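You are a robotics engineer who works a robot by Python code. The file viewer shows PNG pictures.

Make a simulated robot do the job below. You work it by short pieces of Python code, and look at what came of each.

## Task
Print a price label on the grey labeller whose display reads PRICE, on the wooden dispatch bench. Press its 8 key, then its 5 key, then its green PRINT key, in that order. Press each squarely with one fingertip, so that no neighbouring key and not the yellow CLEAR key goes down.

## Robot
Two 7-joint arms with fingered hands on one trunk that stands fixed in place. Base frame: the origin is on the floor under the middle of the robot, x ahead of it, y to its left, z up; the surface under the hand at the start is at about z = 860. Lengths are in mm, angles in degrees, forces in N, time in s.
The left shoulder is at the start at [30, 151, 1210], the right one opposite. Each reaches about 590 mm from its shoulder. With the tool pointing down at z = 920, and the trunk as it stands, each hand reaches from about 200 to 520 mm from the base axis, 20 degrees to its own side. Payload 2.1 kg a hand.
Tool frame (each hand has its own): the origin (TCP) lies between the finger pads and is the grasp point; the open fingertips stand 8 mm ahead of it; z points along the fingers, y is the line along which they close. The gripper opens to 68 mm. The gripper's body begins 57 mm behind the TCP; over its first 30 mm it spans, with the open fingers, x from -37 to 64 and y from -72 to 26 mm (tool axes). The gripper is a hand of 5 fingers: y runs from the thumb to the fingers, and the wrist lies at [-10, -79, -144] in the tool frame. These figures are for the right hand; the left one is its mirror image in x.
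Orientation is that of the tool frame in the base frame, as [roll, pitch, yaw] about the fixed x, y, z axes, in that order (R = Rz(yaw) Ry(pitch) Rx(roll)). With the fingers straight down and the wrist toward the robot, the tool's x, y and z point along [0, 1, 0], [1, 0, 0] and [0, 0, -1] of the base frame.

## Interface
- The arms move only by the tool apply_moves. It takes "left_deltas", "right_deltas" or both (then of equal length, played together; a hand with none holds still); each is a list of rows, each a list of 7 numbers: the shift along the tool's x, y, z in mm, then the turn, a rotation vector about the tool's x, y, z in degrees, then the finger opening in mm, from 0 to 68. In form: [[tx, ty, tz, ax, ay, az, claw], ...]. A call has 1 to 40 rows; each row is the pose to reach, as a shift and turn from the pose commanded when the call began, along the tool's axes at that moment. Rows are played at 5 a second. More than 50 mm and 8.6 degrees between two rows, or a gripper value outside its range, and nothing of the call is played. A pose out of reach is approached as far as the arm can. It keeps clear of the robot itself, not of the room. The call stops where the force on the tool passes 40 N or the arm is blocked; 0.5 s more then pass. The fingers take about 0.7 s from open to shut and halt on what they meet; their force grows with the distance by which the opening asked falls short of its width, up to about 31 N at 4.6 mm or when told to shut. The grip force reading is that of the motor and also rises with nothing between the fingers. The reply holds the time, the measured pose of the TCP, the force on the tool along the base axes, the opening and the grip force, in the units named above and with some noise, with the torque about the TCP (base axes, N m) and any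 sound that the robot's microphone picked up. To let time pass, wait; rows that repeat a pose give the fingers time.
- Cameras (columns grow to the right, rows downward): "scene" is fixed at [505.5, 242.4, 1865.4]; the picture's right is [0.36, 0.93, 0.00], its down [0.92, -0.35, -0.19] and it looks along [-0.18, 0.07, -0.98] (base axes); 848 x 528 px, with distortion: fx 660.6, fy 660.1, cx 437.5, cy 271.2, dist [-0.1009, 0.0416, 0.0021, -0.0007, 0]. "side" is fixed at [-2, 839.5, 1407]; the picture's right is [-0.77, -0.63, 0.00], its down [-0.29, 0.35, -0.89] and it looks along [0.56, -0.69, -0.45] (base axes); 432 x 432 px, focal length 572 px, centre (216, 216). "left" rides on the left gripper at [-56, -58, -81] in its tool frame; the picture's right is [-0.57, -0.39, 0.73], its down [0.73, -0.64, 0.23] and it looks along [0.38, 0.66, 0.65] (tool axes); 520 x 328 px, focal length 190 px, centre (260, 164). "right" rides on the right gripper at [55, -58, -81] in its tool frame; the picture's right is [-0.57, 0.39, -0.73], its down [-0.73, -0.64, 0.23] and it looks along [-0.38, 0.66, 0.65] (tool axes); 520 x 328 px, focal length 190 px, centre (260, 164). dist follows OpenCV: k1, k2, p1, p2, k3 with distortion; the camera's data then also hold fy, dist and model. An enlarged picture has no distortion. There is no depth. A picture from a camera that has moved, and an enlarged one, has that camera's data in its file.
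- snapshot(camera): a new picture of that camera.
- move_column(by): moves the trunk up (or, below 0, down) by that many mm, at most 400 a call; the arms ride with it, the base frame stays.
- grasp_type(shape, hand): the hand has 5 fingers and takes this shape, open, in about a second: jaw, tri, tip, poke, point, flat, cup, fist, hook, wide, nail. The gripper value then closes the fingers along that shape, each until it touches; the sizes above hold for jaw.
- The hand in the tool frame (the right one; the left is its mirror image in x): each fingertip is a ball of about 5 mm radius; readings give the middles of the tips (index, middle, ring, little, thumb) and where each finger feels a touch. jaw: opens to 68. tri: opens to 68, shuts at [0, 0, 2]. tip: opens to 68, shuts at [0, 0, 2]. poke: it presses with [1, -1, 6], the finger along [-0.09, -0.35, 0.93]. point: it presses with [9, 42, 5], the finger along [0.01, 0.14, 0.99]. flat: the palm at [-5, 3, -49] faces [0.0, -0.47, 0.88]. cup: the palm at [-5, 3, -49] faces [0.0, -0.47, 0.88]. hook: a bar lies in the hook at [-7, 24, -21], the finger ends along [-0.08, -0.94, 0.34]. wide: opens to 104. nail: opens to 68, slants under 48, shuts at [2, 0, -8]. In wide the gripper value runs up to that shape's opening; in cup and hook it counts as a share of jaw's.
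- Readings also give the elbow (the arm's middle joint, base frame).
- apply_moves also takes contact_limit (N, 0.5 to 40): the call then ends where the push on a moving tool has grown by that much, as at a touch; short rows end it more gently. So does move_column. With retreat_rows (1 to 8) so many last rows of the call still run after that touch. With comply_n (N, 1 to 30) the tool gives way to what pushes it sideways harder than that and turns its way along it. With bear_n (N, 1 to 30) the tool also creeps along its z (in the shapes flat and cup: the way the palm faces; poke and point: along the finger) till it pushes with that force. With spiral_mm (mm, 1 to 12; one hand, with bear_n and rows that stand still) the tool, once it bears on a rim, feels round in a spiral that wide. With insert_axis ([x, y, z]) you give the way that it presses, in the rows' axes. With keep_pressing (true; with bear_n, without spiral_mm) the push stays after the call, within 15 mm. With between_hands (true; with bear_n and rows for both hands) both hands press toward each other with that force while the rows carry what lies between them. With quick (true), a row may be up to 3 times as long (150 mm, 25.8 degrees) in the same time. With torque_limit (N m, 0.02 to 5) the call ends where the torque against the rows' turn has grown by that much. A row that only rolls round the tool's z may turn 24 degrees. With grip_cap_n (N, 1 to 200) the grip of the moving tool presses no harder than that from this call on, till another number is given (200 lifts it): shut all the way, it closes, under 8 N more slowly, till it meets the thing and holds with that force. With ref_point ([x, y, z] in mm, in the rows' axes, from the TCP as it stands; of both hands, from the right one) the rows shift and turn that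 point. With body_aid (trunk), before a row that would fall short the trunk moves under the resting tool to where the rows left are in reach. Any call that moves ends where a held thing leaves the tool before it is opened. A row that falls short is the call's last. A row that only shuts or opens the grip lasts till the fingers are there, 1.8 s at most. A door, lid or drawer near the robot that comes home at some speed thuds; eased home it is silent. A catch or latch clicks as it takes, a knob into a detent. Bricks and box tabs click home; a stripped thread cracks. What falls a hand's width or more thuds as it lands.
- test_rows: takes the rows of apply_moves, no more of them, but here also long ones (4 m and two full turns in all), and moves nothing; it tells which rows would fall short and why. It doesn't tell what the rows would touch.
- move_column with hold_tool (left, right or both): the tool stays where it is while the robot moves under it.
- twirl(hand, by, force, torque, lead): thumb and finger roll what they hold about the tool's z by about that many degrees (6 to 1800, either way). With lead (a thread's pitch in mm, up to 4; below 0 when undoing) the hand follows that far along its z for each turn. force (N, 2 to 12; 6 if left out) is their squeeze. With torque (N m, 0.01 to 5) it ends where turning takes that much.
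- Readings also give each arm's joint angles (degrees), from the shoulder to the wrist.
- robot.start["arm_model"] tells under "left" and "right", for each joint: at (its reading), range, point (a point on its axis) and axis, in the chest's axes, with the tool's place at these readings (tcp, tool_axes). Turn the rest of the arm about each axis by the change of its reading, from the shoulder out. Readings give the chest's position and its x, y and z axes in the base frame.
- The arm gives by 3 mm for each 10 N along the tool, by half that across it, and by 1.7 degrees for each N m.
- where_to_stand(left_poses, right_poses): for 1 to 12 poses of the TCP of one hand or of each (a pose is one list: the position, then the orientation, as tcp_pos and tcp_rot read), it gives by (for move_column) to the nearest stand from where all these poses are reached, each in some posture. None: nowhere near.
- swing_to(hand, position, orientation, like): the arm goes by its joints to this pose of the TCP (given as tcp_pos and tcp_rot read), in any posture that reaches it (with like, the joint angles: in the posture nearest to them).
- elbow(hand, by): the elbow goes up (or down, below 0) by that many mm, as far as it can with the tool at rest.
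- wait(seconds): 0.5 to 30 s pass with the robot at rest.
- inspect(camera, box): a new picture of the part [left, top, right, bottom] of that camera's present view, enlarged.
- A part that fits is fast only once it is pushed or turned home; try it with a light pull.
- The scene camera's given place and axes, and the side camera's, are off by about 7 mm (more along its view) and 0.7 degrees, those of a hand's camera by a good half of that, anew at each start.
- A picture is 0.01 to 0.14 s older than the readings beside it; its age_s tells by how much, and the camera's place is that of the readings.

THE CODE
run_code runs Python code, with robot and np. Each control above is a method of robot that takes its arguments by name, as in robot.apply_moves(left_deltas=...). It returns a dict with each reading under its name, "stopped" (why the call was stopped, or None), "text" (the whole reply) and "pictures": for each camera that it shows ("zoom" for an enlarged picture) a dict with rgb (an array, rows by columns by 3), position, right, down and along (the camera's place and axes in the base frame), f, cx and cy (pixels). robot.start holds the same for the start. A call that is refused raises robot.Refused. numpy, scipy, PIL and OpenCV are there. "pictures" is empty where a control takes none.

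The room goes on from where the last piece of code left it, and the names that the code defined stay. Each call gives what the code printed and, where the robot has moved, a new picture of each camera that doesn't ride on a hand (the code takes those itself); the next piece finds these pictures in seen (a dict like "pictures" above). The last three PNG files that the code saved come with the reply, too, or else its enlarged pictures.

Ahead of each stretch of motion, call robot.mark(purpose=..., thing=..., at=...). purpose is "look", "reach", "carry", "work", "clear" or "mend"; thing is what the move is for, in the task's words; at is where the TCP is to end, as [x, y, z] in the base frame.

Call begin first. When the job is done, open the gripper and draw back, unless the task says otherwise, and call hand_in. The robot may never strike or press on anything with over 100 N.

Request:
begin()

```text
The code runs in /workdir/runs/start0.
clock: 0.0
left_tcp_pos: [249.5, 340.6, 1223.7]
left_tcp_rot: [-180.0, 0.0, 89.9]
left_force: [0.4, -0.1, 1.1]
left_moment: [0.0, 0.0, -0.02]
left_width: 67.5
left_gripper_force: 0.0
left_shape: jaw
left_fingertips: [[-3.9, 38.1, 1.5], [7.3, 39.4, 3.4], [18.5, 38.8, -0.8], [28.0, 36.4, -11.4], [0.3, -39.6, 0.9]]
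left_joint angles: [-8.7, 84.5, 63.3, 108.6, 91.2, -105.1, 14.1]
left_elbow: [42.8, 373.4, 1210.3]
right_tcp_pos: [391.7, 6.5, 1213.1]
right_tcp_rot: [-179.9, 0.1, 90.0]
right_force: [-0.2, 0.1, 0.0]
right_moment: [-0.01, 0.02, -0.03]
right_width: 67.3
right_gripper_force: 0.0
right_shape: jaw
right_fingertips: [[5.2, 38.4, 2.0], [-6.4, 39.8, 2.7], [-17.8, 39.4, -0.3], [-28.0, 37.3, -12.3], [0.0, -38.7, 1.8]]
right_joint angles: [109.0, 13.8, -73.3, 84.2, -111.4, 98.7, -114.2]
right_elbow: [235.8, -178.5, 1279.0]
trunk travel left (down, up): [-450.0, 454.0]
chest position: [13.8, 3.6, 1210.8]
chest axes: [[0.9988, -0.0003, -0.0497], [0.0002, 1.0, -0.002], [0.0497, 0.002, 0.9988]]
at 0 s; pictures: scene, side
```

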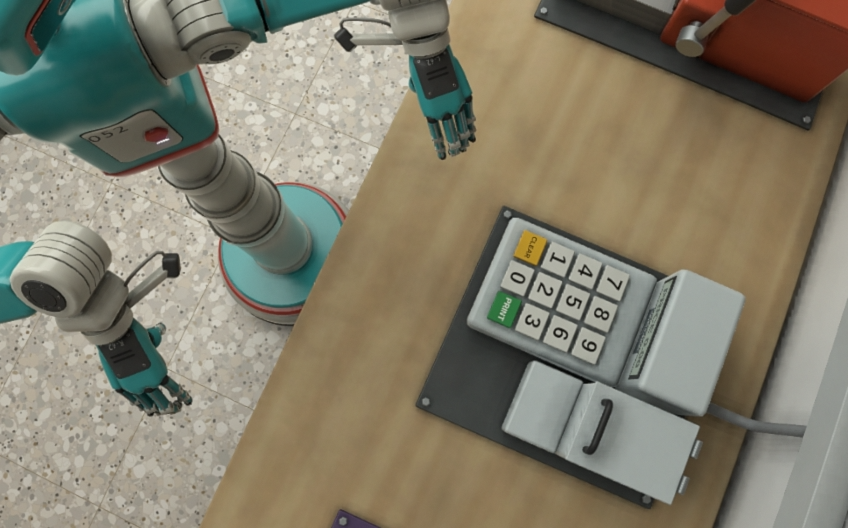

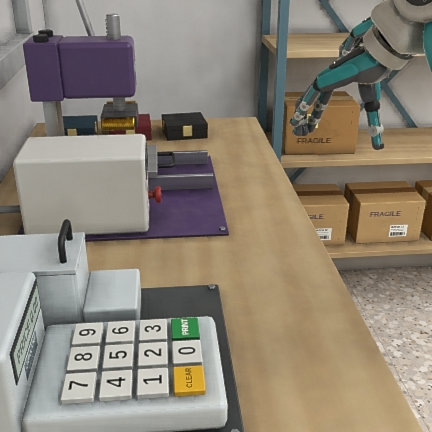

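```python
from PIL import Image
import cv2
print(robot.start.keys())
for k,v in robot.start['pictures'].items():
    print(k,{a:b for a,b in v.items() if a!='rgb'})
z1=robot.inspect(camera='scene',box=[460,200,700,380])['pictures']
z2=robot.inspect(camera='side',box=[0,250,240,432])['pictures']
for z in (z1,z2):
    for k,v in z.items():
        print(k,v['rgb'].shape,{a:b for a,b in v.items() if a!='rgb'})
Image.fromarray(z1['zoom']['rgb']).save('z1.png');Image.fromarray(z2['zoom']['rgb']).save('z2.png')
print(robot.start['arm_model'])
```

```text
dict_keys(['stopped', 'text', 'clock', 'left_tcp_pos', 'left_tcp_rot', 'left_force', 'left_moment', 'left_width', 'left_gripper_force', 'left_shape', 'left_fingertips', 'left_joint angles', 'left_elbow', 'right_tcp_pos', 'right_tcp_rot', 'right_force', 'right_moment', 'right_width', 'right_gripper_force', 'right_shape', 'right_fingertips', 'right_joint angles', 'right_elbow', 'trunk travel left (down, up)', 'chest position', 'chest axes', 'pictures', 'arm_model'])
scene {'position': array([ 505.5,  242.4, 1865.4]), 'right': array([0.3557, 0.9346, 0.    ]), 'down': array([ 0.9178, -0.3493, -0.189 ]), 'along': array([-0.1766,  0.0672, -0.982 ]), 'f': 660.6, 'cx': 437.5, 'cy': 271.2, 'fy': 660.1, 'dist': array([-0.1009,  0.0416,  0.0021, -0.0007,  0.    ]), 'model': 'radial', 'age_s': 0.042}
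right {'position': array([ 332.4,   62.1, 1294.3]), 'right': array([ 0.3893, -0.566 ,  0.7267]), 'down': array([-0.6409, -0.7331, -0.2277]), 'along': array([ 0.6617, -0.377 , -0.6481]), 'f': 190.3, 'cx': 260.0, 'cy': 164.0, 'age_s': 0.05}
left {'position': array([ 188.6,  285.4, 1305.7]), 'right': array([-0.3881, -0.5658, -0.7275]), 'down': array([-0.6386,  0.7342, -0.2303]), 'along': array([ 0.6645,  0.3752, -0.6463]), 'f': 190.3, 'cx': 260.0, 'cy': 164.0, 'age_s': 0.048}
side {'position': array([  -2. ,  839.5, 1407. ]), 'right': array([-0.7743, -0.6328,  0.    ]), 'down': array([-0.2872,  0.3514, -0.8911]), 'along': array([ 0.5639, -0.6899, -0.4539]), 'f': 572.5, 'cx': 216.0, 'cy': 216.0, 'age_s': 0.052}
zoom (527, 848, 3) {'position': array([ 505.5,  242.4, 1865.4]), 'right': array([0.3557, 0.9346, 0.    ]), 'down': array([ 0.9178, -0.3493, -0.189 ]), 'along': array([-0.1766,  0.0672, -0.982 ]), 'f': 1898.3, 'cx': 7.5, 'cy': 208.9, 'age_s': 0.042}
zoom (432, 432, 3) {'position': array([  -2. ,  839.5, 1407. ]), 'right': array([-0.7743, -0.6328,  0.    ]), 'down': array([-0.2872,  0.3514, -0.8911]), 'along': array([ 0.5639, -0.6899, -0.4539]), 'f': 1030.4, 'cx': 388.8, 'cy': 43.2, 'age_s': 0.052}
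{'left': {'at': [-8.71, 84.5, 63.3, 108.59, 91.17, -105.05, 14.06], 'range': [[-66.0, 170.0], [-23.0, 147.0], [-147.0, 147.0], [2.0, 144.0], [-164.0, 164.0], [-115.0, 115.0], [-172.0, 172.0]], 'point': [[15.8, 89.2, 0.3], [15.8, 148.4, 0.4], [14.8, 213.6, -5.7], [27.2, 368.0, 0.8], [67.1, 377.2, 56.7], [142.5, 344.6, 166.4], [177.9, 344.8, 124.3]], 'axis': [[0.0001, -1.0, -0.002], [0.989, 0.0004, -0.148], [0.0143, -0.9956, 0.0927], [0.8173, -0.0418, -0.5747], [-0.5505, 0.2378, -0.8002], [-0.1868, -0.9694, -0.1596], [-0.6428, -0.0023, 0.7661]], 'slides': [False, False, False, False, False, False, False], 'tcp': [229.2, 335.2, 26.9], 'tool_axes': [[0.0007, 1.0, 0.0035], [0.9986, -0.0008, 0.0523], [0.0523, 0.0035, -0.9986]]}, 'right': {'at': [109.04, 13.75, -73.31, 84.21, -111.4, 98.7, -114.16], 'range': [[-66.0, 170.0], [-23.0, 147.0], [-147.0, 147.0], [2.0, 144.0], [-164.0, 164.0], [-115.0, 115.0], [-172.0, 172.0]], 'point': [[15.8, -94.1, -0.1], [15.8, -153.3, -0.2], [75.9, -168.9, 20.7], [219.1, -181.8, 78.4], [255.7, -132.0, 110.0], [284.7, -8.5, 161.9], [320.1, -8.4, 119.8]], 'axis': [[0.0001, -1.0, -0.002], [0.3295, 0.0019, -0.9442], [0.9171, -0.2383, 0.3196], [-0.3801, -0.2808, 0.8813], [0.2122, 0.9009, 0.3785], [-0.6995, 0.4105, -0.5849], [0.6424, 0.0028, -0.7664]], 'slides': [False, False, False, False, False, False, False], 'tcp': [371.3, 1.9, 22.4], 'tool_axes': [[-0.0008, 1.0, 0.003], [0.9987, 0.0007, 0.0519], [0.0519, 0.003, -0.9987]]}}
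at 0 s; pictures: z1.png, z2.png
```

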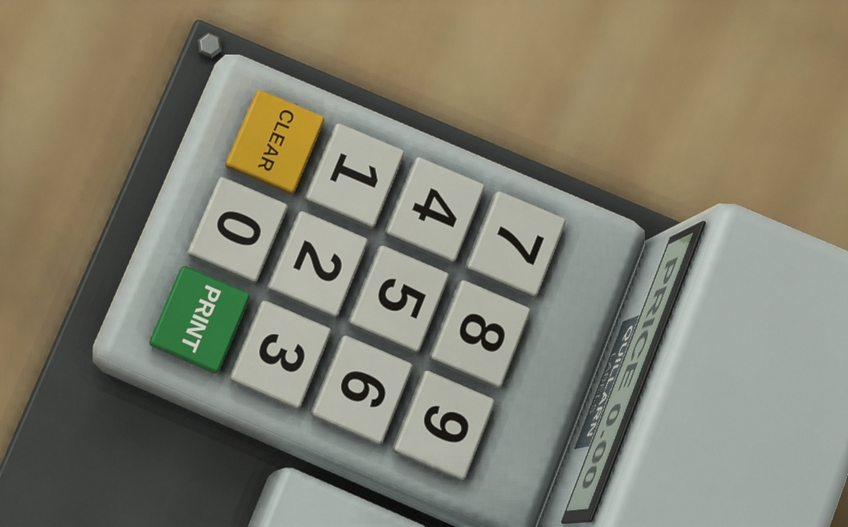

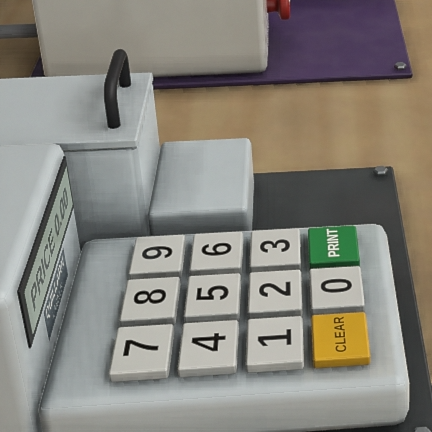

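```python
z1=robot.inspect(camera='scene',box=[470,220,650,380])['pictures']['zoom']
z2=robot.inspect(camera='side',box=[50,290,220,420])['pictures']['zoom']
for v in (z1,z2): print(v['rgb'].shape,{a:b for a,b in v.items() if a!='rgb'})
Image.fromarray(z1['rgb']).save('z1.png');Image.fromarray(z2['rgb']).resize((864,864),Image.BICUBIC).save('z2.png')
l=robot.snapshot(camera='left')['pictures']['left']
Image.fromarray(l['rgb']).resize((1040,656),Image.BICUBIC).save('l.png')
```

```text
(527, 848, 3) {'position': array([ 505.5,  242.4, 1865.4]), 'right': array([0.3557, 0.9346, 0.    ]), 'down': array([ 0.9178, -0.3493, -0.189 ]), 'along': array([-0.1766,  0.0672, -0.982 ]), 'f': 2147.7, 'cx': 21.1, 'cy': 168.9, 'age_s': 0.042}
(432, 432, 3) {'position': array([  -2. ,  839.5, 1407. ]), 'right': array([-0.7743, -0.6328,  0.    ]), 'down': array([-0.2872,  0.3514, -0.8911]), 'along': array([ 0.5639, -0.6899, -0.4539]), 'f': 1454.7, 'cx': 421.8, 'cy': -116.9, 'age_s': 0.052}
at 0 s; pictures: z1.png, z2.png, l.png
```

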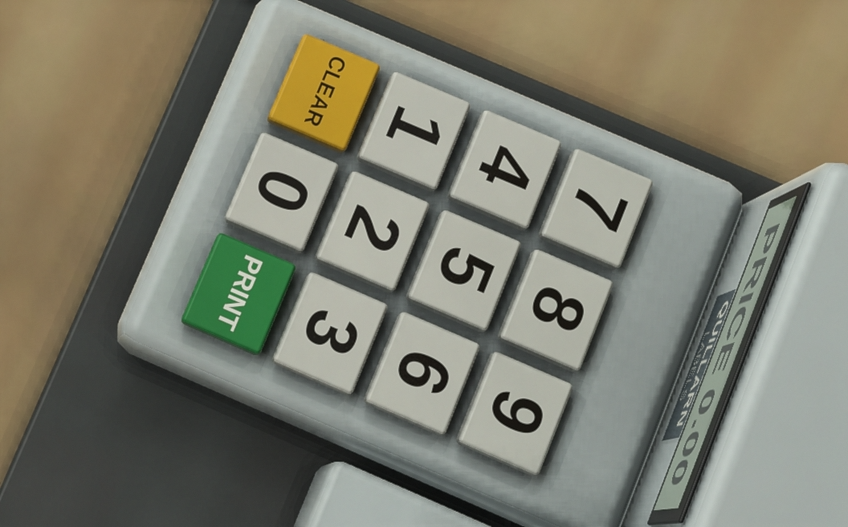

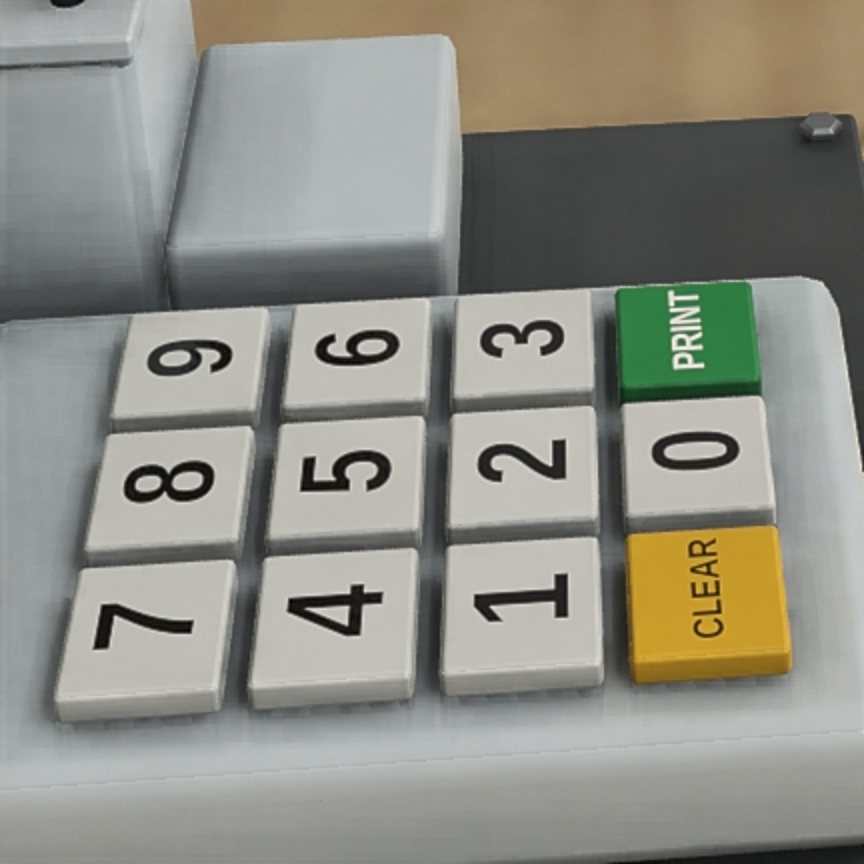

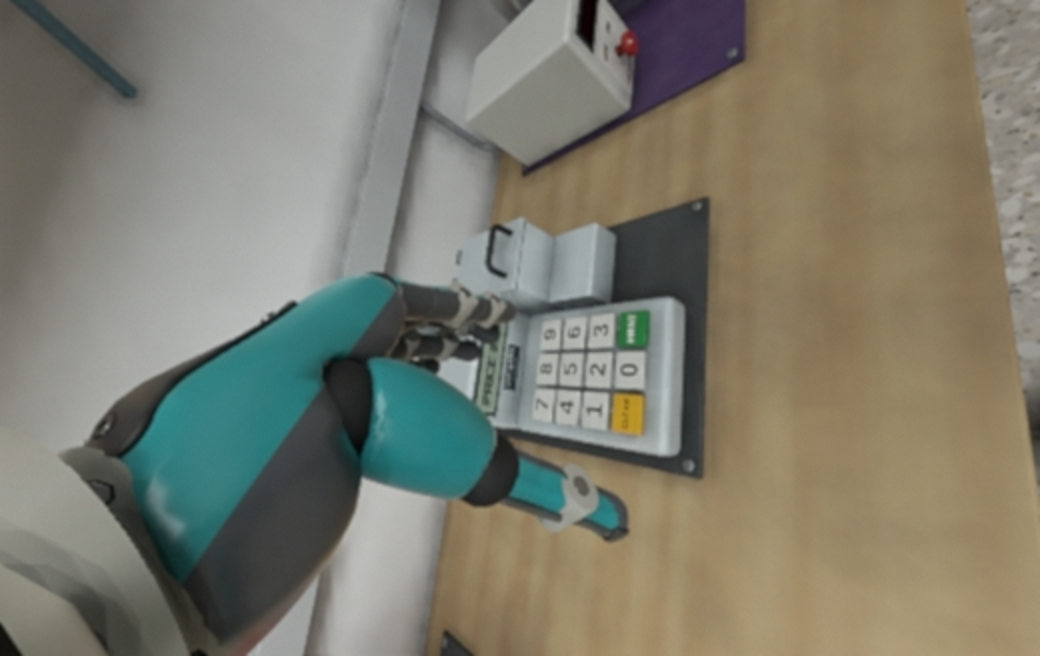

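```python
def ray(c,u,v):
    d=c['along']+c['right']*(u-c['cx'])/c['f']+c['down']*(v-c['cy'])/c['f']
    return np.array(c['position'],float),d/np.linalg.norm(d)
def tri(rs):
    A=np.zeros((3,3));b=np.zeros(3)
    for p,d in rs:
        M=np.eye(3)-np.outer(d,d);A+=M;b+=M@p
    x=np.linalg.solve(A,b)
    return x,[round(float(np.linalg.norm((np.eye(3)-np.outer(d,d))@(x-p))),1) for p,d in rs]
def proj(c,p):
    d=np.array(p)-c['position'];z=d@c['along']
    return np.array([c['cx']+c['f']*(d@c['right'])/z,c['cy']+c['f']*(d@c['down'])/z])
# centres
S={'7':(597,208),'8':(557,309),'9':(516,412),'4':(505,169),'5':(465,269),'6':(423,372),'1':(415,130),'2':(373,230),'3':(331,332),'C':(325,92),'0':(282,191),'P':(239,293)}
D={'7':(147,630),'8':(170,486),'9':(191,362),'4':(334,619),'5':(347,475),'6':(357,352),'1':(522,606),'2':(523,464),'3':(524,342),'C':(709,593),'0':(698,454),'P':(688,333)}
L={'7':(543,405),'8':(547,369),'9':(552,335),'4':(568,408),'5':(572,369),'6':(575,332),'1':(595,411),'2':(598,370),'3':(602,330),'C':(628,414),'0':(630,370),'P':(633,328)}
K={}
for k in S:
    r1=ray(z1,*S[k]);r2=ray(z2,D[k][0]/2-.25,D[k][1]/2-.25);r3=ray(l,L[k][0]/2-.25,L[k][1]/2-.25)
    a=tri([r1,r2]);b=tri([r1,r2,r3]);c=tri([r2,r3]);d=tri([r1,r3])
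    K[k]=b[0]
    print(k,a[0].round(1),a[1],b[0].round(1),b[1],c[0].round(1),d[0].round(1))
```

```text
7 [445.6 543.5 920.2] [3.0, 3.0] [449.1 541.6 921.9] [5.4, 4.2, 6.6] [456.  542.4 916.6] [445.7 533.6 936.5]
8 [480.8 508.4 920.4] [2.8, 2.8] [483.9 506.4 922.5] [5.0, 4.2, 6.4] [491.2 506.7 917. ] [480.1 499.7 936.1]
9 [515.9 473.4 919.6] [2.5, 2.5] [518.5 471.4 921.4] [4.3, 3.8, 5.6] [525.8 471.2 916.1] [514.6 466.3 932.9]
4 [415.  512.6 919.3] [3.5, 3.5] [418.4 510.8 920.9] [5.7, 4.2, 6.3] [425.1 511.5 915.4] [415.2 503.1 936.4]
5 [450.1 477.5 920.1] [3.0, 3.0] [453.3 475.3 921.7] [5.3, 4.2, 6.4] [460.8 475.1 915.7] [449.7 468.9 936.1]
6 [485.5 442.3 919.1] [2.8, 2.8] [488.5 440.4 921.9] [5.0, 4.6, 6.6] [496.3 439.9 915.8] [484.3 434.8 936.5]
1 [384.2 481.6 919.2] [3.4, 3.4] [387.7 480.1 921.3] [5.8, 4.2, 6.6] [393.8 480.7 916. ] [385.  472.5 939. ]
2 [419.4 446.2 919.5] [3.2, 3.2] [422.5 444.9 922.4] [5.3, 4.4, 6.4] [428.8 445.1 917.2] [419.3 438.7 939. ]
3 [454.7 411.1 918.8] [2.8, 2.8] [457.7 409.5 921.9] [4.9, 4.5, 6.6] [464.8 408.8 916. ] [454.  404.6 937.5]
C [353.4 450.3 918.8] [3.2, 3.2] [357.  448.6 920.5] [5.7, 4.0, 6.7] [362.9 448.6 914.9] [355.1 441.7 939.3]
0 [388.6 414.9 918.8] [3.2, 3.2] [391.9 413.6 921.6] [5.5, 4.4, 6.7] [398.1 413.5 916. ] [389.2 408.  939.9]
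P [424.2 379.7 918. ] [2.9, 2.9] [427.1 378.6 921.3] [4.9, 4.4, 6.4] [433.4 378.  915.7] [423.9 374.4 937.8]
at 0 s; pictures: none, as the robot has not moved
```

```python
from scipy.spatial.transform import Rotation as Rot
def Rm(rpy): return Rot.from_euler('xyz',rpy,degrees=True).as_matrix()
def rpy(R): return Rot.from_matrix(R).as_euler('xyz',degrees=True)
tip=np.array([-1,-1,6.]);fdir=np.array([0.09,-0.35,0.93]);fdir/=np.linalg.norm(fdir)
def ori(head,tilt):
    R0=Rm([180,0,90+head])
    return R0@Rot.from_rotvec([-np.radians(tilt),0,0]).as_matrix()
for head in (30,45):
  for tilt in (0,10,20):
    R=ori(head,tilt)
    poses=[list(K[k]+[0,0,h]-R@tip)+list(rpy(R)) for k in '85P' for h in (-8,35)]
    r=robot.where_to_stand(left_poses=[[float(x) for x in p] for p in poses])
    print(head,tilt,(R@fdir).round(2),r['text'])
sc=robot.start['pictures']['scene'];sd=robot.start['pictures']['side']
def rays(u,v):
    Km=np.array([[sc['f'],0,sc['cx']],[0,sc['fy'],sc['cy']],[0,0,1]])
    n=cv2.undistortPoints(np.array([[[u,v]]],float),Km,sc['dist'])[0,0]
    d=sc['along']+n[0]*sc['right']+n[1]*sc['down'];return sc['position'],d/np.linalg.norm(d)
for n,a,b in [('small box front far',(503,430),(139,269)),('small box front near',(530,362),(138,311)),('plate bolt',(426,402),(212,287)),('display top far',(640,385),(36,273)),('printer top near',(586,382),(76,268))]:
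    print(n,tri([rays(*a),ray(sd,*b)]))
```

```text
30 0 [-0.35 -0.1  -0.93] by: None
30 10 [-0.2  -0.01 -0.98] by: None
30 20 [-0.05  0.07 -1.  ] by: None
45 0 [-0.31 -0.18 -0.93] by: None
45 10 [-0.19 -0.07 -0.98] by: None
45 20 [-0.07  0.06 -1.  ] by: None
small box front far (array([582.19115735, 314.55365697, 916.49840954]), [2.8, 2.8])
small box front near (array([508.04623738, 387.37593567, 910.50069788]), [3.6, 3.6])
plate bolt (array([506.35888991, 225.4078292 , 868.02498876]), [1.7, 1.7])
display top far (array([585.48084897, 495.66189031, 997.73612813]), [0.1, 0.1])
printer top near (array([562.11104855, 439.38003586, 986.53299121]), [8.2, 8.2])
at 0 s; pictures: scene, side
```

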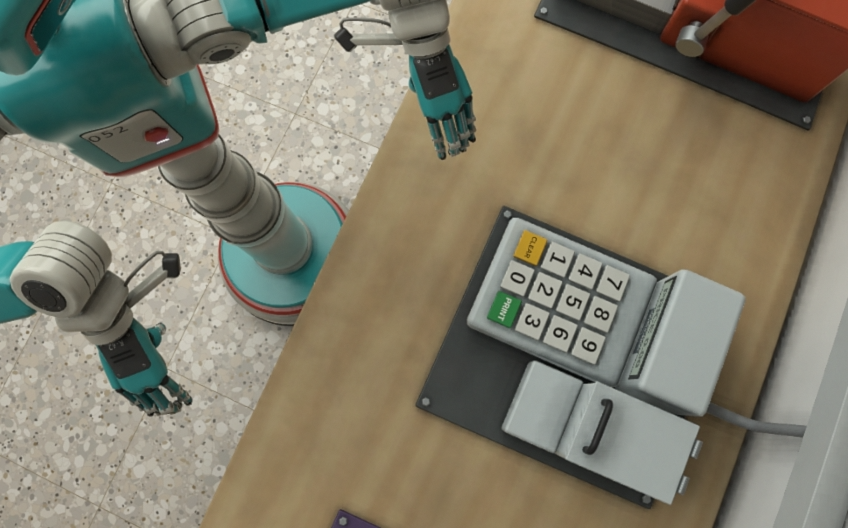

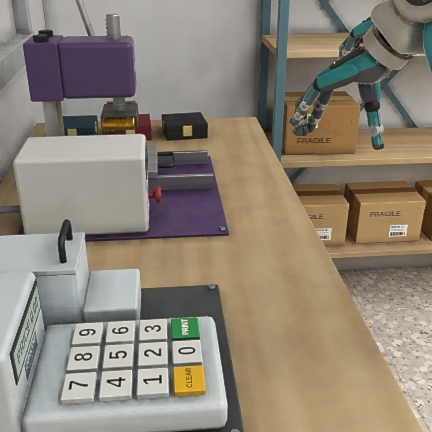

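```python
tipP=np.array([-9,42,5.]);fP=np.array([-0.01,0.14,0.99])
def ws(poses):
    return robot.where_to_stand(left_poses=[[float(x) for x in p] for p in poses])
for name,t,f in (('poke',tip,fdir),('point',tipP,fP)):
  for head in (38,):
    for tilt in (-8,0,10,20,30,40,50):
        R=ori(head,tilt)
        out=[]
        for k in '85P':
            out.append(ws([list(K[k]+[0,0,h]-R@t)+list(rpy(R)) for h in (-8,30)])['text'])
        print(name,head,tilt,(R@f).round(2),out)
```

```text
poke 38 -8 [-0.43 -0.22 -0.87] ['by: None', 'by: None', 'by: -100.0']
poke 38 0 [-0.33 -0.14 -0.93] ['by: None', 'by: None', 'by: -200.0']
poke 38 10 [-0.2  -0.04 -0.98] ['by: None', 'by: None', 'by: -200.0']
poke 38 20 [-0.06  0.06 -1.  ] ['by: None', 'by: -200.0', 'by: -100.0']
poke 38 30 [ 0.07  0.17 -0.98] ['by: None', 'by: -200.0', 'by: -100.0']
poke 38 40 [ 0.2   0.27 -0.94] ['by: None', 'by: -200.0', 'by: -100.0']
poke 38 50 [ 0.33  0.37 -0.87] ['by: -300.0', 'by: -300.0', 'by: -100.0']
point 38 -8 [ 0.01 -0.01 -1.  ] ['by: None', 'by: None', 'by: -100.0']
point 38 0 [ 0.12  0.08 -0.99] ['by: None', 'by: None', 'by: -100.0']
point 38 10 [ 0.25  0.18 -0.95] ['by: None', 'by: -200.0', 'by: -100.0']
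point 38 20 [ 0.38  0.28 -0.88] ['by: -200.0', 'by: -200.0', 'by: -100.0']
point 38 30 [ 0.49  0.37 -0.79] ['by: -200.0', 'by: -200.0', 'by: -100.0']
point 38 40 [ 0.59  0.45 -0.67] ['by: -300.0', 'by: -200.0', 'by: -100.0']
point 38 50 [ 0.67  0.51 -0.53] ['by: -300.0', 'by: -200.0', 'by: -100.0']
at 0 s; pictures: scene, side
```

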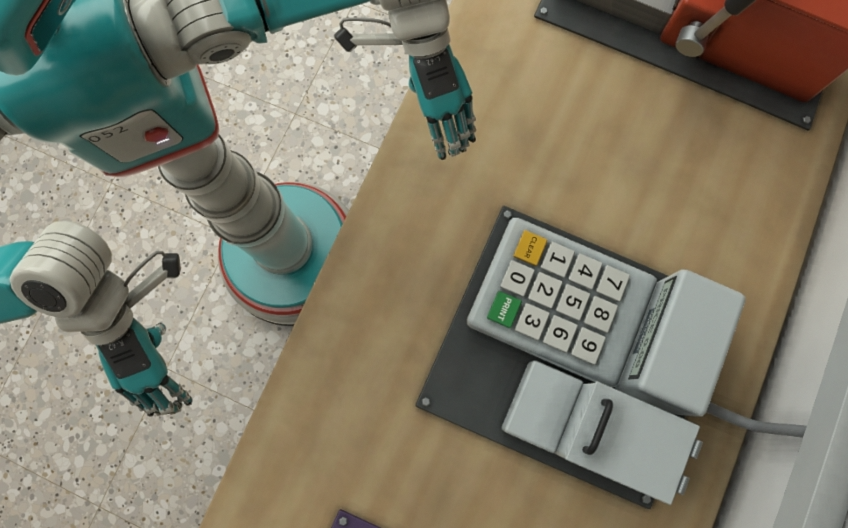

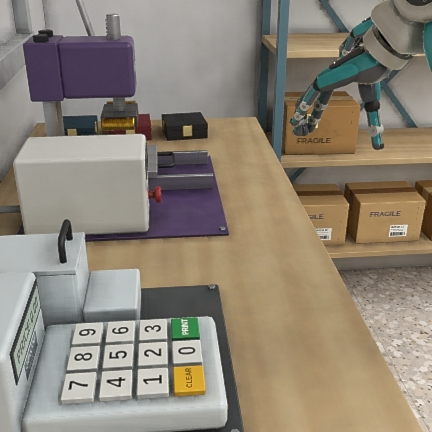

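```python
import time
wr=np.array([10,-79,-144.])
sh=np.array([30,151.])
hd=np.degrees(np.arctan2(*(K['8'][:2]-sh)[::-1]));print(hd,np.linalg.norm(K['8'][:2]-sh))
e=np.array([np.cos(np.radians(hd)),np.sin(np.radians(hd))])
R=ori(hd,15)
t0=time.time()
for zw in (1150,1100,1060,1040,1020,1000,950,900,850,800):
    lo,hi=360,520;by=None
    for i in range(7):
        m=(lo+hi)/2
        w=np.r_[sh+e*m,zw]
        r=ws([list(w-R@wr)+list(rpy(R))])
        if 'None' in r['text']: hi=m
        else: lo=m;by=r['text']
    print(zw,lo,by)
print(time.time()-t0, r.keys())
```

```text
38.06196785632184 576.5094594388457
1150 406.25 by: -100.0
1100 407.5 by: -100.0
1060 413.75 by: -200.0
1040 416.25 by: -200.0
1020 417.5 by: -200.0
1000 417.5 by: -200.0
950 426.25 by: -300.0
900 431.25 by: -400.0
850 440.0 by: -400.0
800 442.5 by: -400.0
10.668014526367188 dict_keys(['stopped', 'text', 'by', 'pictures'])
at 0 s; pictures: scene, side
```

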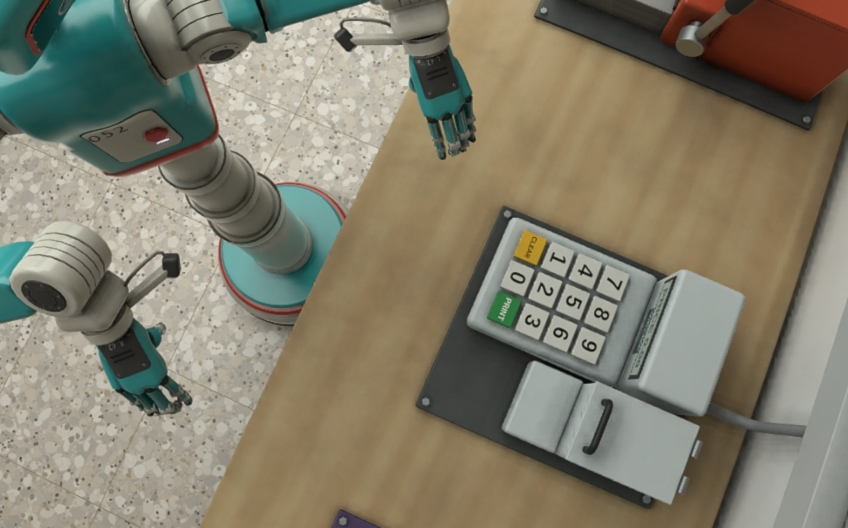

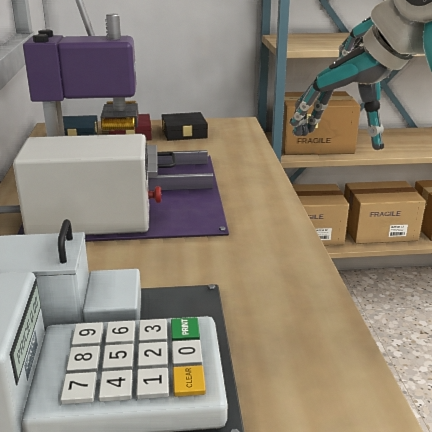

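```python
am=robot.start['arm_model']['left']
def fk(q,chest_p,chest_R):
    T=np.eye(4);pts=[]
    for i in range(7):
        a=np.array(am['axis'][i]);a=a/np.linalg.norm(a);p=np.array(am['point'][i])
        pts.append(chest_p+chest_R@(T[:3,:3]@p+T[:3,3]))
        Ri=Rot.from_rotvec(a*np.radians(q[i]-am['at'][i])).as_matrix()
        Ti=np.eye(4);Ti[:3,:3]=Ri;Ti[:3,3]=p-Ri@p
        T=T@Ti
    p=T[:3,:3]@np.array(am['tcp'])+T[:3,3];Rt=T[:3,:3]@np.array(am['tool_axes']).T
    return chest_p+chest_R@p,chest_R@Rt,np.array(pts)
st=robot.start
cp=np.array(st['chest position']);cR=np.array(st['chest axes']).T
q=np.array(am['at'])
p,Rt,pts=fk(q,cp,cR);print(p,rpy(Rt));print(pts.round(1)); print(Rt.T@(pts[5]-p))
for e4 in (2,10,15,20,25,30,40):
    q2=q.copy();q2[3]=e4
    _,_,pp=fk(q2,cp,cR);print(e4,np.linalg.norm(pp[5]-pp[1]).round(1))
def delta(p0,R0,p1,R1,g):
    return [float(x) for x in np.r_[R0.T@(np.array(p1)-p0),Rot.from_matrix(R0.T@R1).as_rotvec(degrees=True),g]]
p0=np.array(st['left_tcp_pos']);R0=Rm(st['left_tcp_rot'])
R=ori(hd,15)
for m in (395,405,415,425,435):
    w=np.r_[sh+e*m,1210]
    print(m,robot.test_rows(left_deltas=[delta(p0,R0,w-R@wr,R,68)])['text'])
```

```text
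[ 244.12893  338.78504 1225.60608] [ 1.79850621e+02 -8.45307202e-02  8.99408652e+01]
[[  29.6   92.8 1210.1]
 [  29.6  152.  1210.1]
 [  28.3  217.2 1203.9]
 [  41.1  371.6 1209.5]
 [  83.7  380.9 1263.3]
 [ 164.5  348.5 1369.2]
 [ 197.7  348.6 1325.4]]
[   9.82942529  -79.29602385 -143.8172226 ]
2 420.8
10 422.8
15 423.0
20 422.4
25 421.0
30 418.8
40 412.0
395 every row is in reach
left fingertips at the last pose, as now bent (base frame): [[466.0, 475.0, 1101.0], [460.0, 484.0, 1100.0], [453.0, 493.0, 1103.0], [443.0, 497.0, 1114.0], [405.0, 432.0, 1082.0]]
405 every row is in reach
left fingertips at the last pose, as now bent (base frame): [[474.0, 481.0, 1101.0], [468.0, 491.0, 1100.0], [461.0, 499.0, 1103.0], [451.0, 503.0, 1114.0], [413.0, 438.0, 1082.0]]
415 every row is in reach
left fingertips at the last pose, as now bent (base frame): [[482.0, 487.0, 1101.0], [476.0, 497.0, 1100.0], [469.0, 505.0, 1103.0], [459.0, 510.0, 1114.0], [421.0, 444.0, 1082.0]]
425 every row is in reach
left fingertips at the last pose, as now bent (base frame): [[490.0, 493.0, 1101.0], [484.0, 503.0, 1100.0], [477.0, 511.0, 1103.0], [467.0, 516.0, 1114.0], [429.0, 451.0, 1082.0]]
435 left hand would fall short: row 1 (row 1: joint 1 at its end (1 is at the shoulder); short by 20.0 mm and 3.0 degrees; no clear posture reaches the last pose from here; with body_aid the robot looks for a place from which the rows are in reach)
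left fingertips at the last pose, as now bent (base frame): [[498.0, 500.0, 1101.0], [492.0, 509.0, 1100.0], [484.0, 517.0, 1103.0], [474.0, 522.0, 1114.0], [437.0, 457.0, 1082.0]]
at 0 s; pictures: scene, side
```

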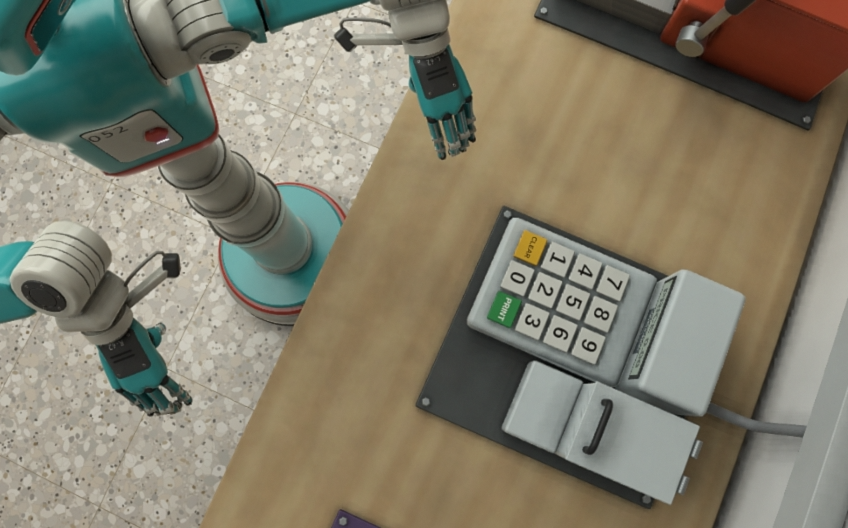

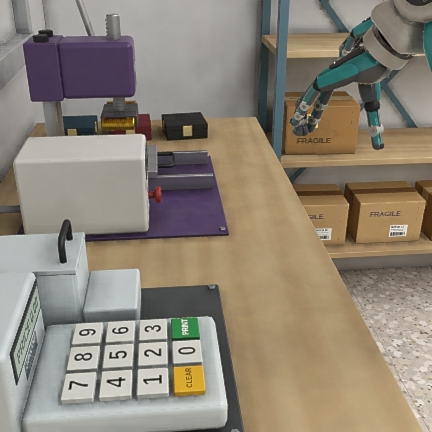

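```python
R8=ori(40,32)
robot.mark(purpose='reach',thing='8 key of the labeller',at=[float(x) for x in (K['8']+[0,0,35]-R8@tip).round()])
r=robot.grasp_type(shape='poke',hand='left');print(r['text'])
r=robot.move_column(by=-220);print(r['text'])
l2=robot.snapshot(camera='left')['pictures']['left']
Image.fromarray(l2['rgb']).resize((1040,656),Image.BICUBIC).save('l.png')
```

```text
clock: 1.6
left_tcp_pos: [249.3, 340.5, 1223.9]
left_tcp_rot: [-180.0, 0.1, 89.9]
left_force: [0.4, -0.1, 0.3]
left_moment: [0.03, 0.01, 0.04]
left_width: 0.0
left_gripper_force: 0.2
left_shape: poke
left_fingertips: [[-1.3, 4.0, 2.8], [5.3, -3.2, -29.5], [16.4, -4.0, -34.3], [24.4, -5.7, -37.1], [-6.6, 0.5, -25.9]]
left_joint angles: [-8.7, 84.6, 63.3, 108.5, 91.3, -105.1, 14.1]
left_elbow: [42.8, 373.4, 1210.3]
right_tcp_pos: [391.7, 6.4, 1213.2]
right_tcp_rot: [-179.9, 0.1, 90.0]
right_force: [0.8, 0.1, 0.3]
right_moment: [0.0, 0.02, 0.01]
right_width: 67.3
right_gripper_force: 0.0
right_shape: jaw
right_fingertips: [[5.2, 38.4, 2.0], [-6.4, 39.8, 2.7], [-17.8, 39.4, -0.3], [-28.0, 37.3, -12.3], [0.0, -38.7, 1.8]]
right_joint angles: [109.1, 13.7, -73.3, 84.1, -111.4, 98.7, -114.2]
right_elbow: [235.8, -178.5, 1279.0]
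trunk travel left (down, up): [-450.0, 454.0]
chest position: [13.8, 3.6, 1210.8]
chest axes: [[0.9988, -0.0001, -0.0497], [0.0, 1.0, -0.002], [0.0497, 0.002, 0.9988]]
clock: 4.7
left_tcp_pos: [248.4, 340.1, 1005.5]
left_tcp_rot: [179.9, 0.1, 89.9]
left_force: [0.3, 0.9, 0.7]
left_moment: [-0.03, 0.01, -0.01]
left_width: 0.0
left_gripper_force: 0.0
left_shape: poke
left_fingertips: [[-0.6, 1.0, 1.5], [4.9, -3.0, -30.5], [17.0, -4.3, -35.7], [24.8, -5.8, -40.9], [-4.1, -2.2, -26.7]]
left_joint angles: [20.8, 78.5, 49.6, 111.8, 88.9, -116.4, 14.4]
left_elbow: [73.7, 369.1, 969.3]
right_tcp_pos: [389.9, 6.8, 994.0]
right_tcp_rot: [-179.9, 0.1, 90.0]
right_force: [-0.3, -0.3, 0.2]
right_moment: [0.0, -0.07, 0.0]
right_width: 67.3
right_gripper_force: 0.2
right_shape: jaw
right_fingertips: [[5.2, 38.4, 2.0], [-6.4, 39.8, 2.7], [-17.8, 39.4, -0.3], [-28.0, 37.3, -12.3], [0.0, -38.7, 1.8]]
right_joint angles: [119.6, 16.6, -77.9, 91.9, -105.2, 97.6, -107.3]
right_elbow: [251.0, -188.6, 1074.6]
trunk travel left (down, up): [-230.0, 674.0]
chest position: [36.2, 1.9, 992.7]
chest axes: [[0.9886, -0.0003, -0.1507], [0.0, 1.0, -0.002], [0.1507, 0.0019, 0.9886]]
at 5 s; pictures: scene, side, l.png
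```

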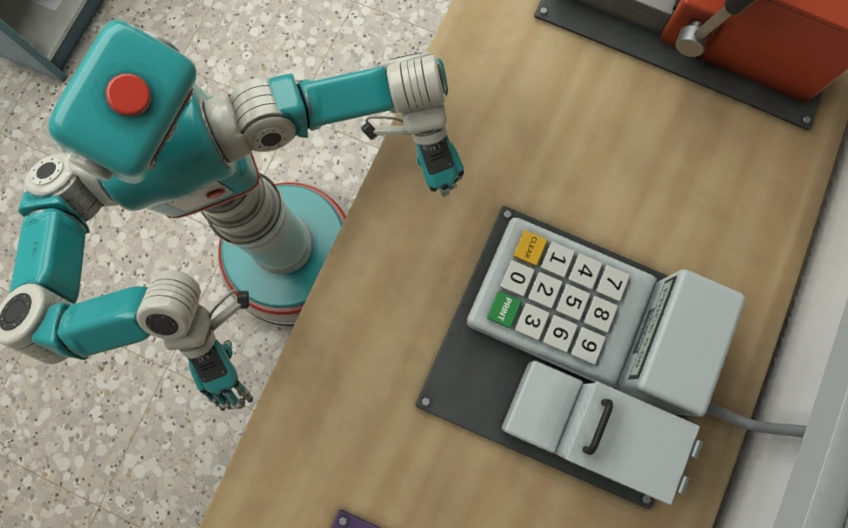

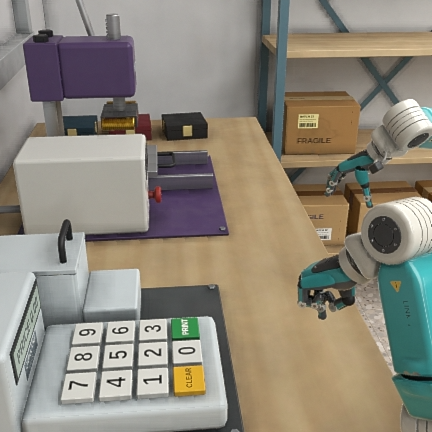

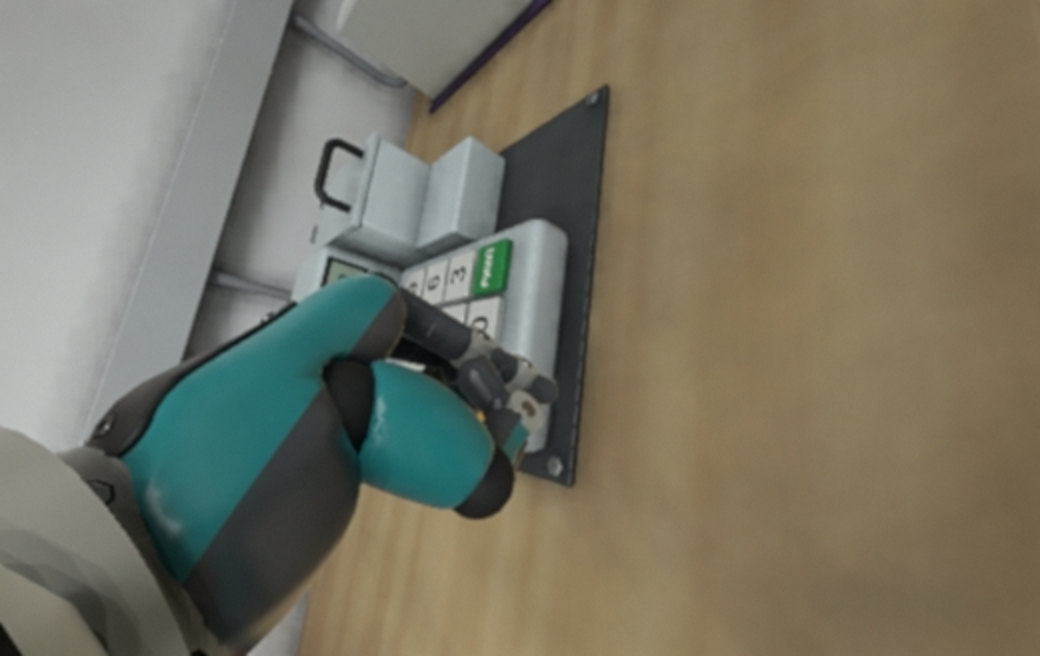

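```python
from PIL import ImageDraw
cur=r
def tips(r,h):
    p=np.array(r[h+'_tcp_pos']);R=Rm(r[h+'_tcp_rot'])
    return np.array([p+R@np.array(t) for t in r[h+'_fingertips']])
def over(c,pts,scale=1,rad=5):
    im=Image.fromarray(c['rgb']).resize((c['rgb'].shape[1]*scale,c['rgb'].shape[0]*scale),Image.BICUBIC);d=ImageDraw.Draw(im)
    for p in pts:
        u,v=(proj(c,p)+.5)*scale-.5; rr=rad*c['f']*scale/((p-c['position'])@c['along'])
        d.ellipse([u-rr,v-rr,u+rr,v+rr],outline=(255,0,0))
    return im
a=robot.inspect(camera='side',box=[280,250,370,340])['pictures']['zoom']
b=robot.inspect(camera='scene',box=[380,130,520,220])['pictures']['zoom']
c=robot.inspect(camera='side',box=[310,140,400,230])['pictures']['zoom']
over(a,tips(cur,'left'),2).save('a.png');over(b,tips(cur,'left'),1).save('b.png');over(c,tips(cur,'right'),2).save('c.png')
print(proj(a,tips(cur,'left')[0])*2,proj(b,tips(cur,'left')[0]))
```

```text
[384.71813486 586.25292058] [349.21691207 371.59868048]
at 5 s; pictures: a.png, b.png, c.png
```

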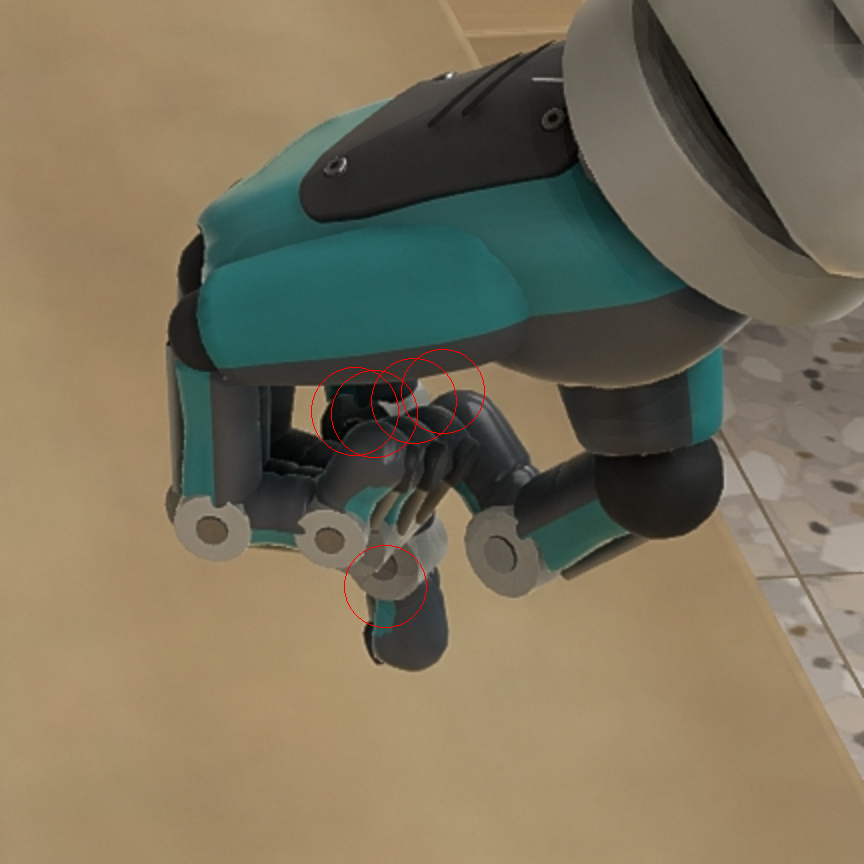

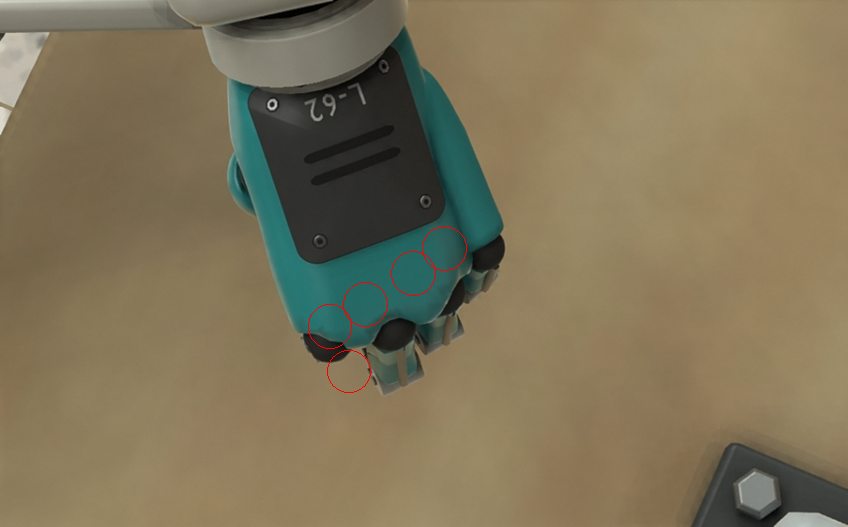

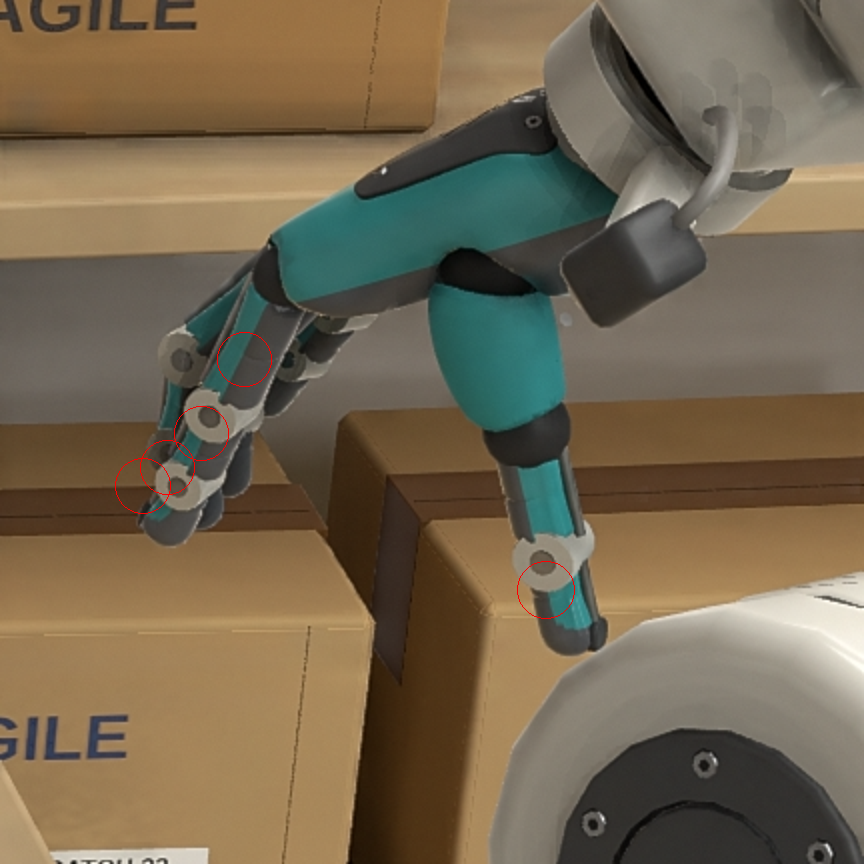

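```python
d=robot.inspect(camera='scene',box=[170,330,300,420])['pictures']['zoom']
over(d,tips(cur,'right'),1).save('a.png');print([proj(d,t).round() for t in tips(cur,'right')])
e_=robot.inspect(camera='left',box=[190,90,320,250])['pictures']['zoom']
over(e_,list(K.values())+[tips(cur,'left')[0]],2).save('b.png');print(e_['rgb'].shape,{k:(proj(e_,v)*2).round() for k,v in K.items()},proj(e_,tips(cur,'left')[0])*2)
```

```text
[array([526., 432.]), array([480., 456.]), array([428., 473.]), array([365., 482.]), array([402., 122.])]
(328, 520, 3) {'7': array([277., 427.]), '8': array([296., 326.]), '9': array([316., 231.]), '4': array([322., 432.]), '5': array([341., 321.]), '6': array([359., 217.]), '1': array([372., 438.]), '2': array([390., 316.]), '3': array([411., 202.]), 'C': array([438., 444.]), '0': array([456., 309.]), 'P': array([475., 183.])} [583.01884359 439.43947263]
at 5 s; pictures: a.png, b.png
```

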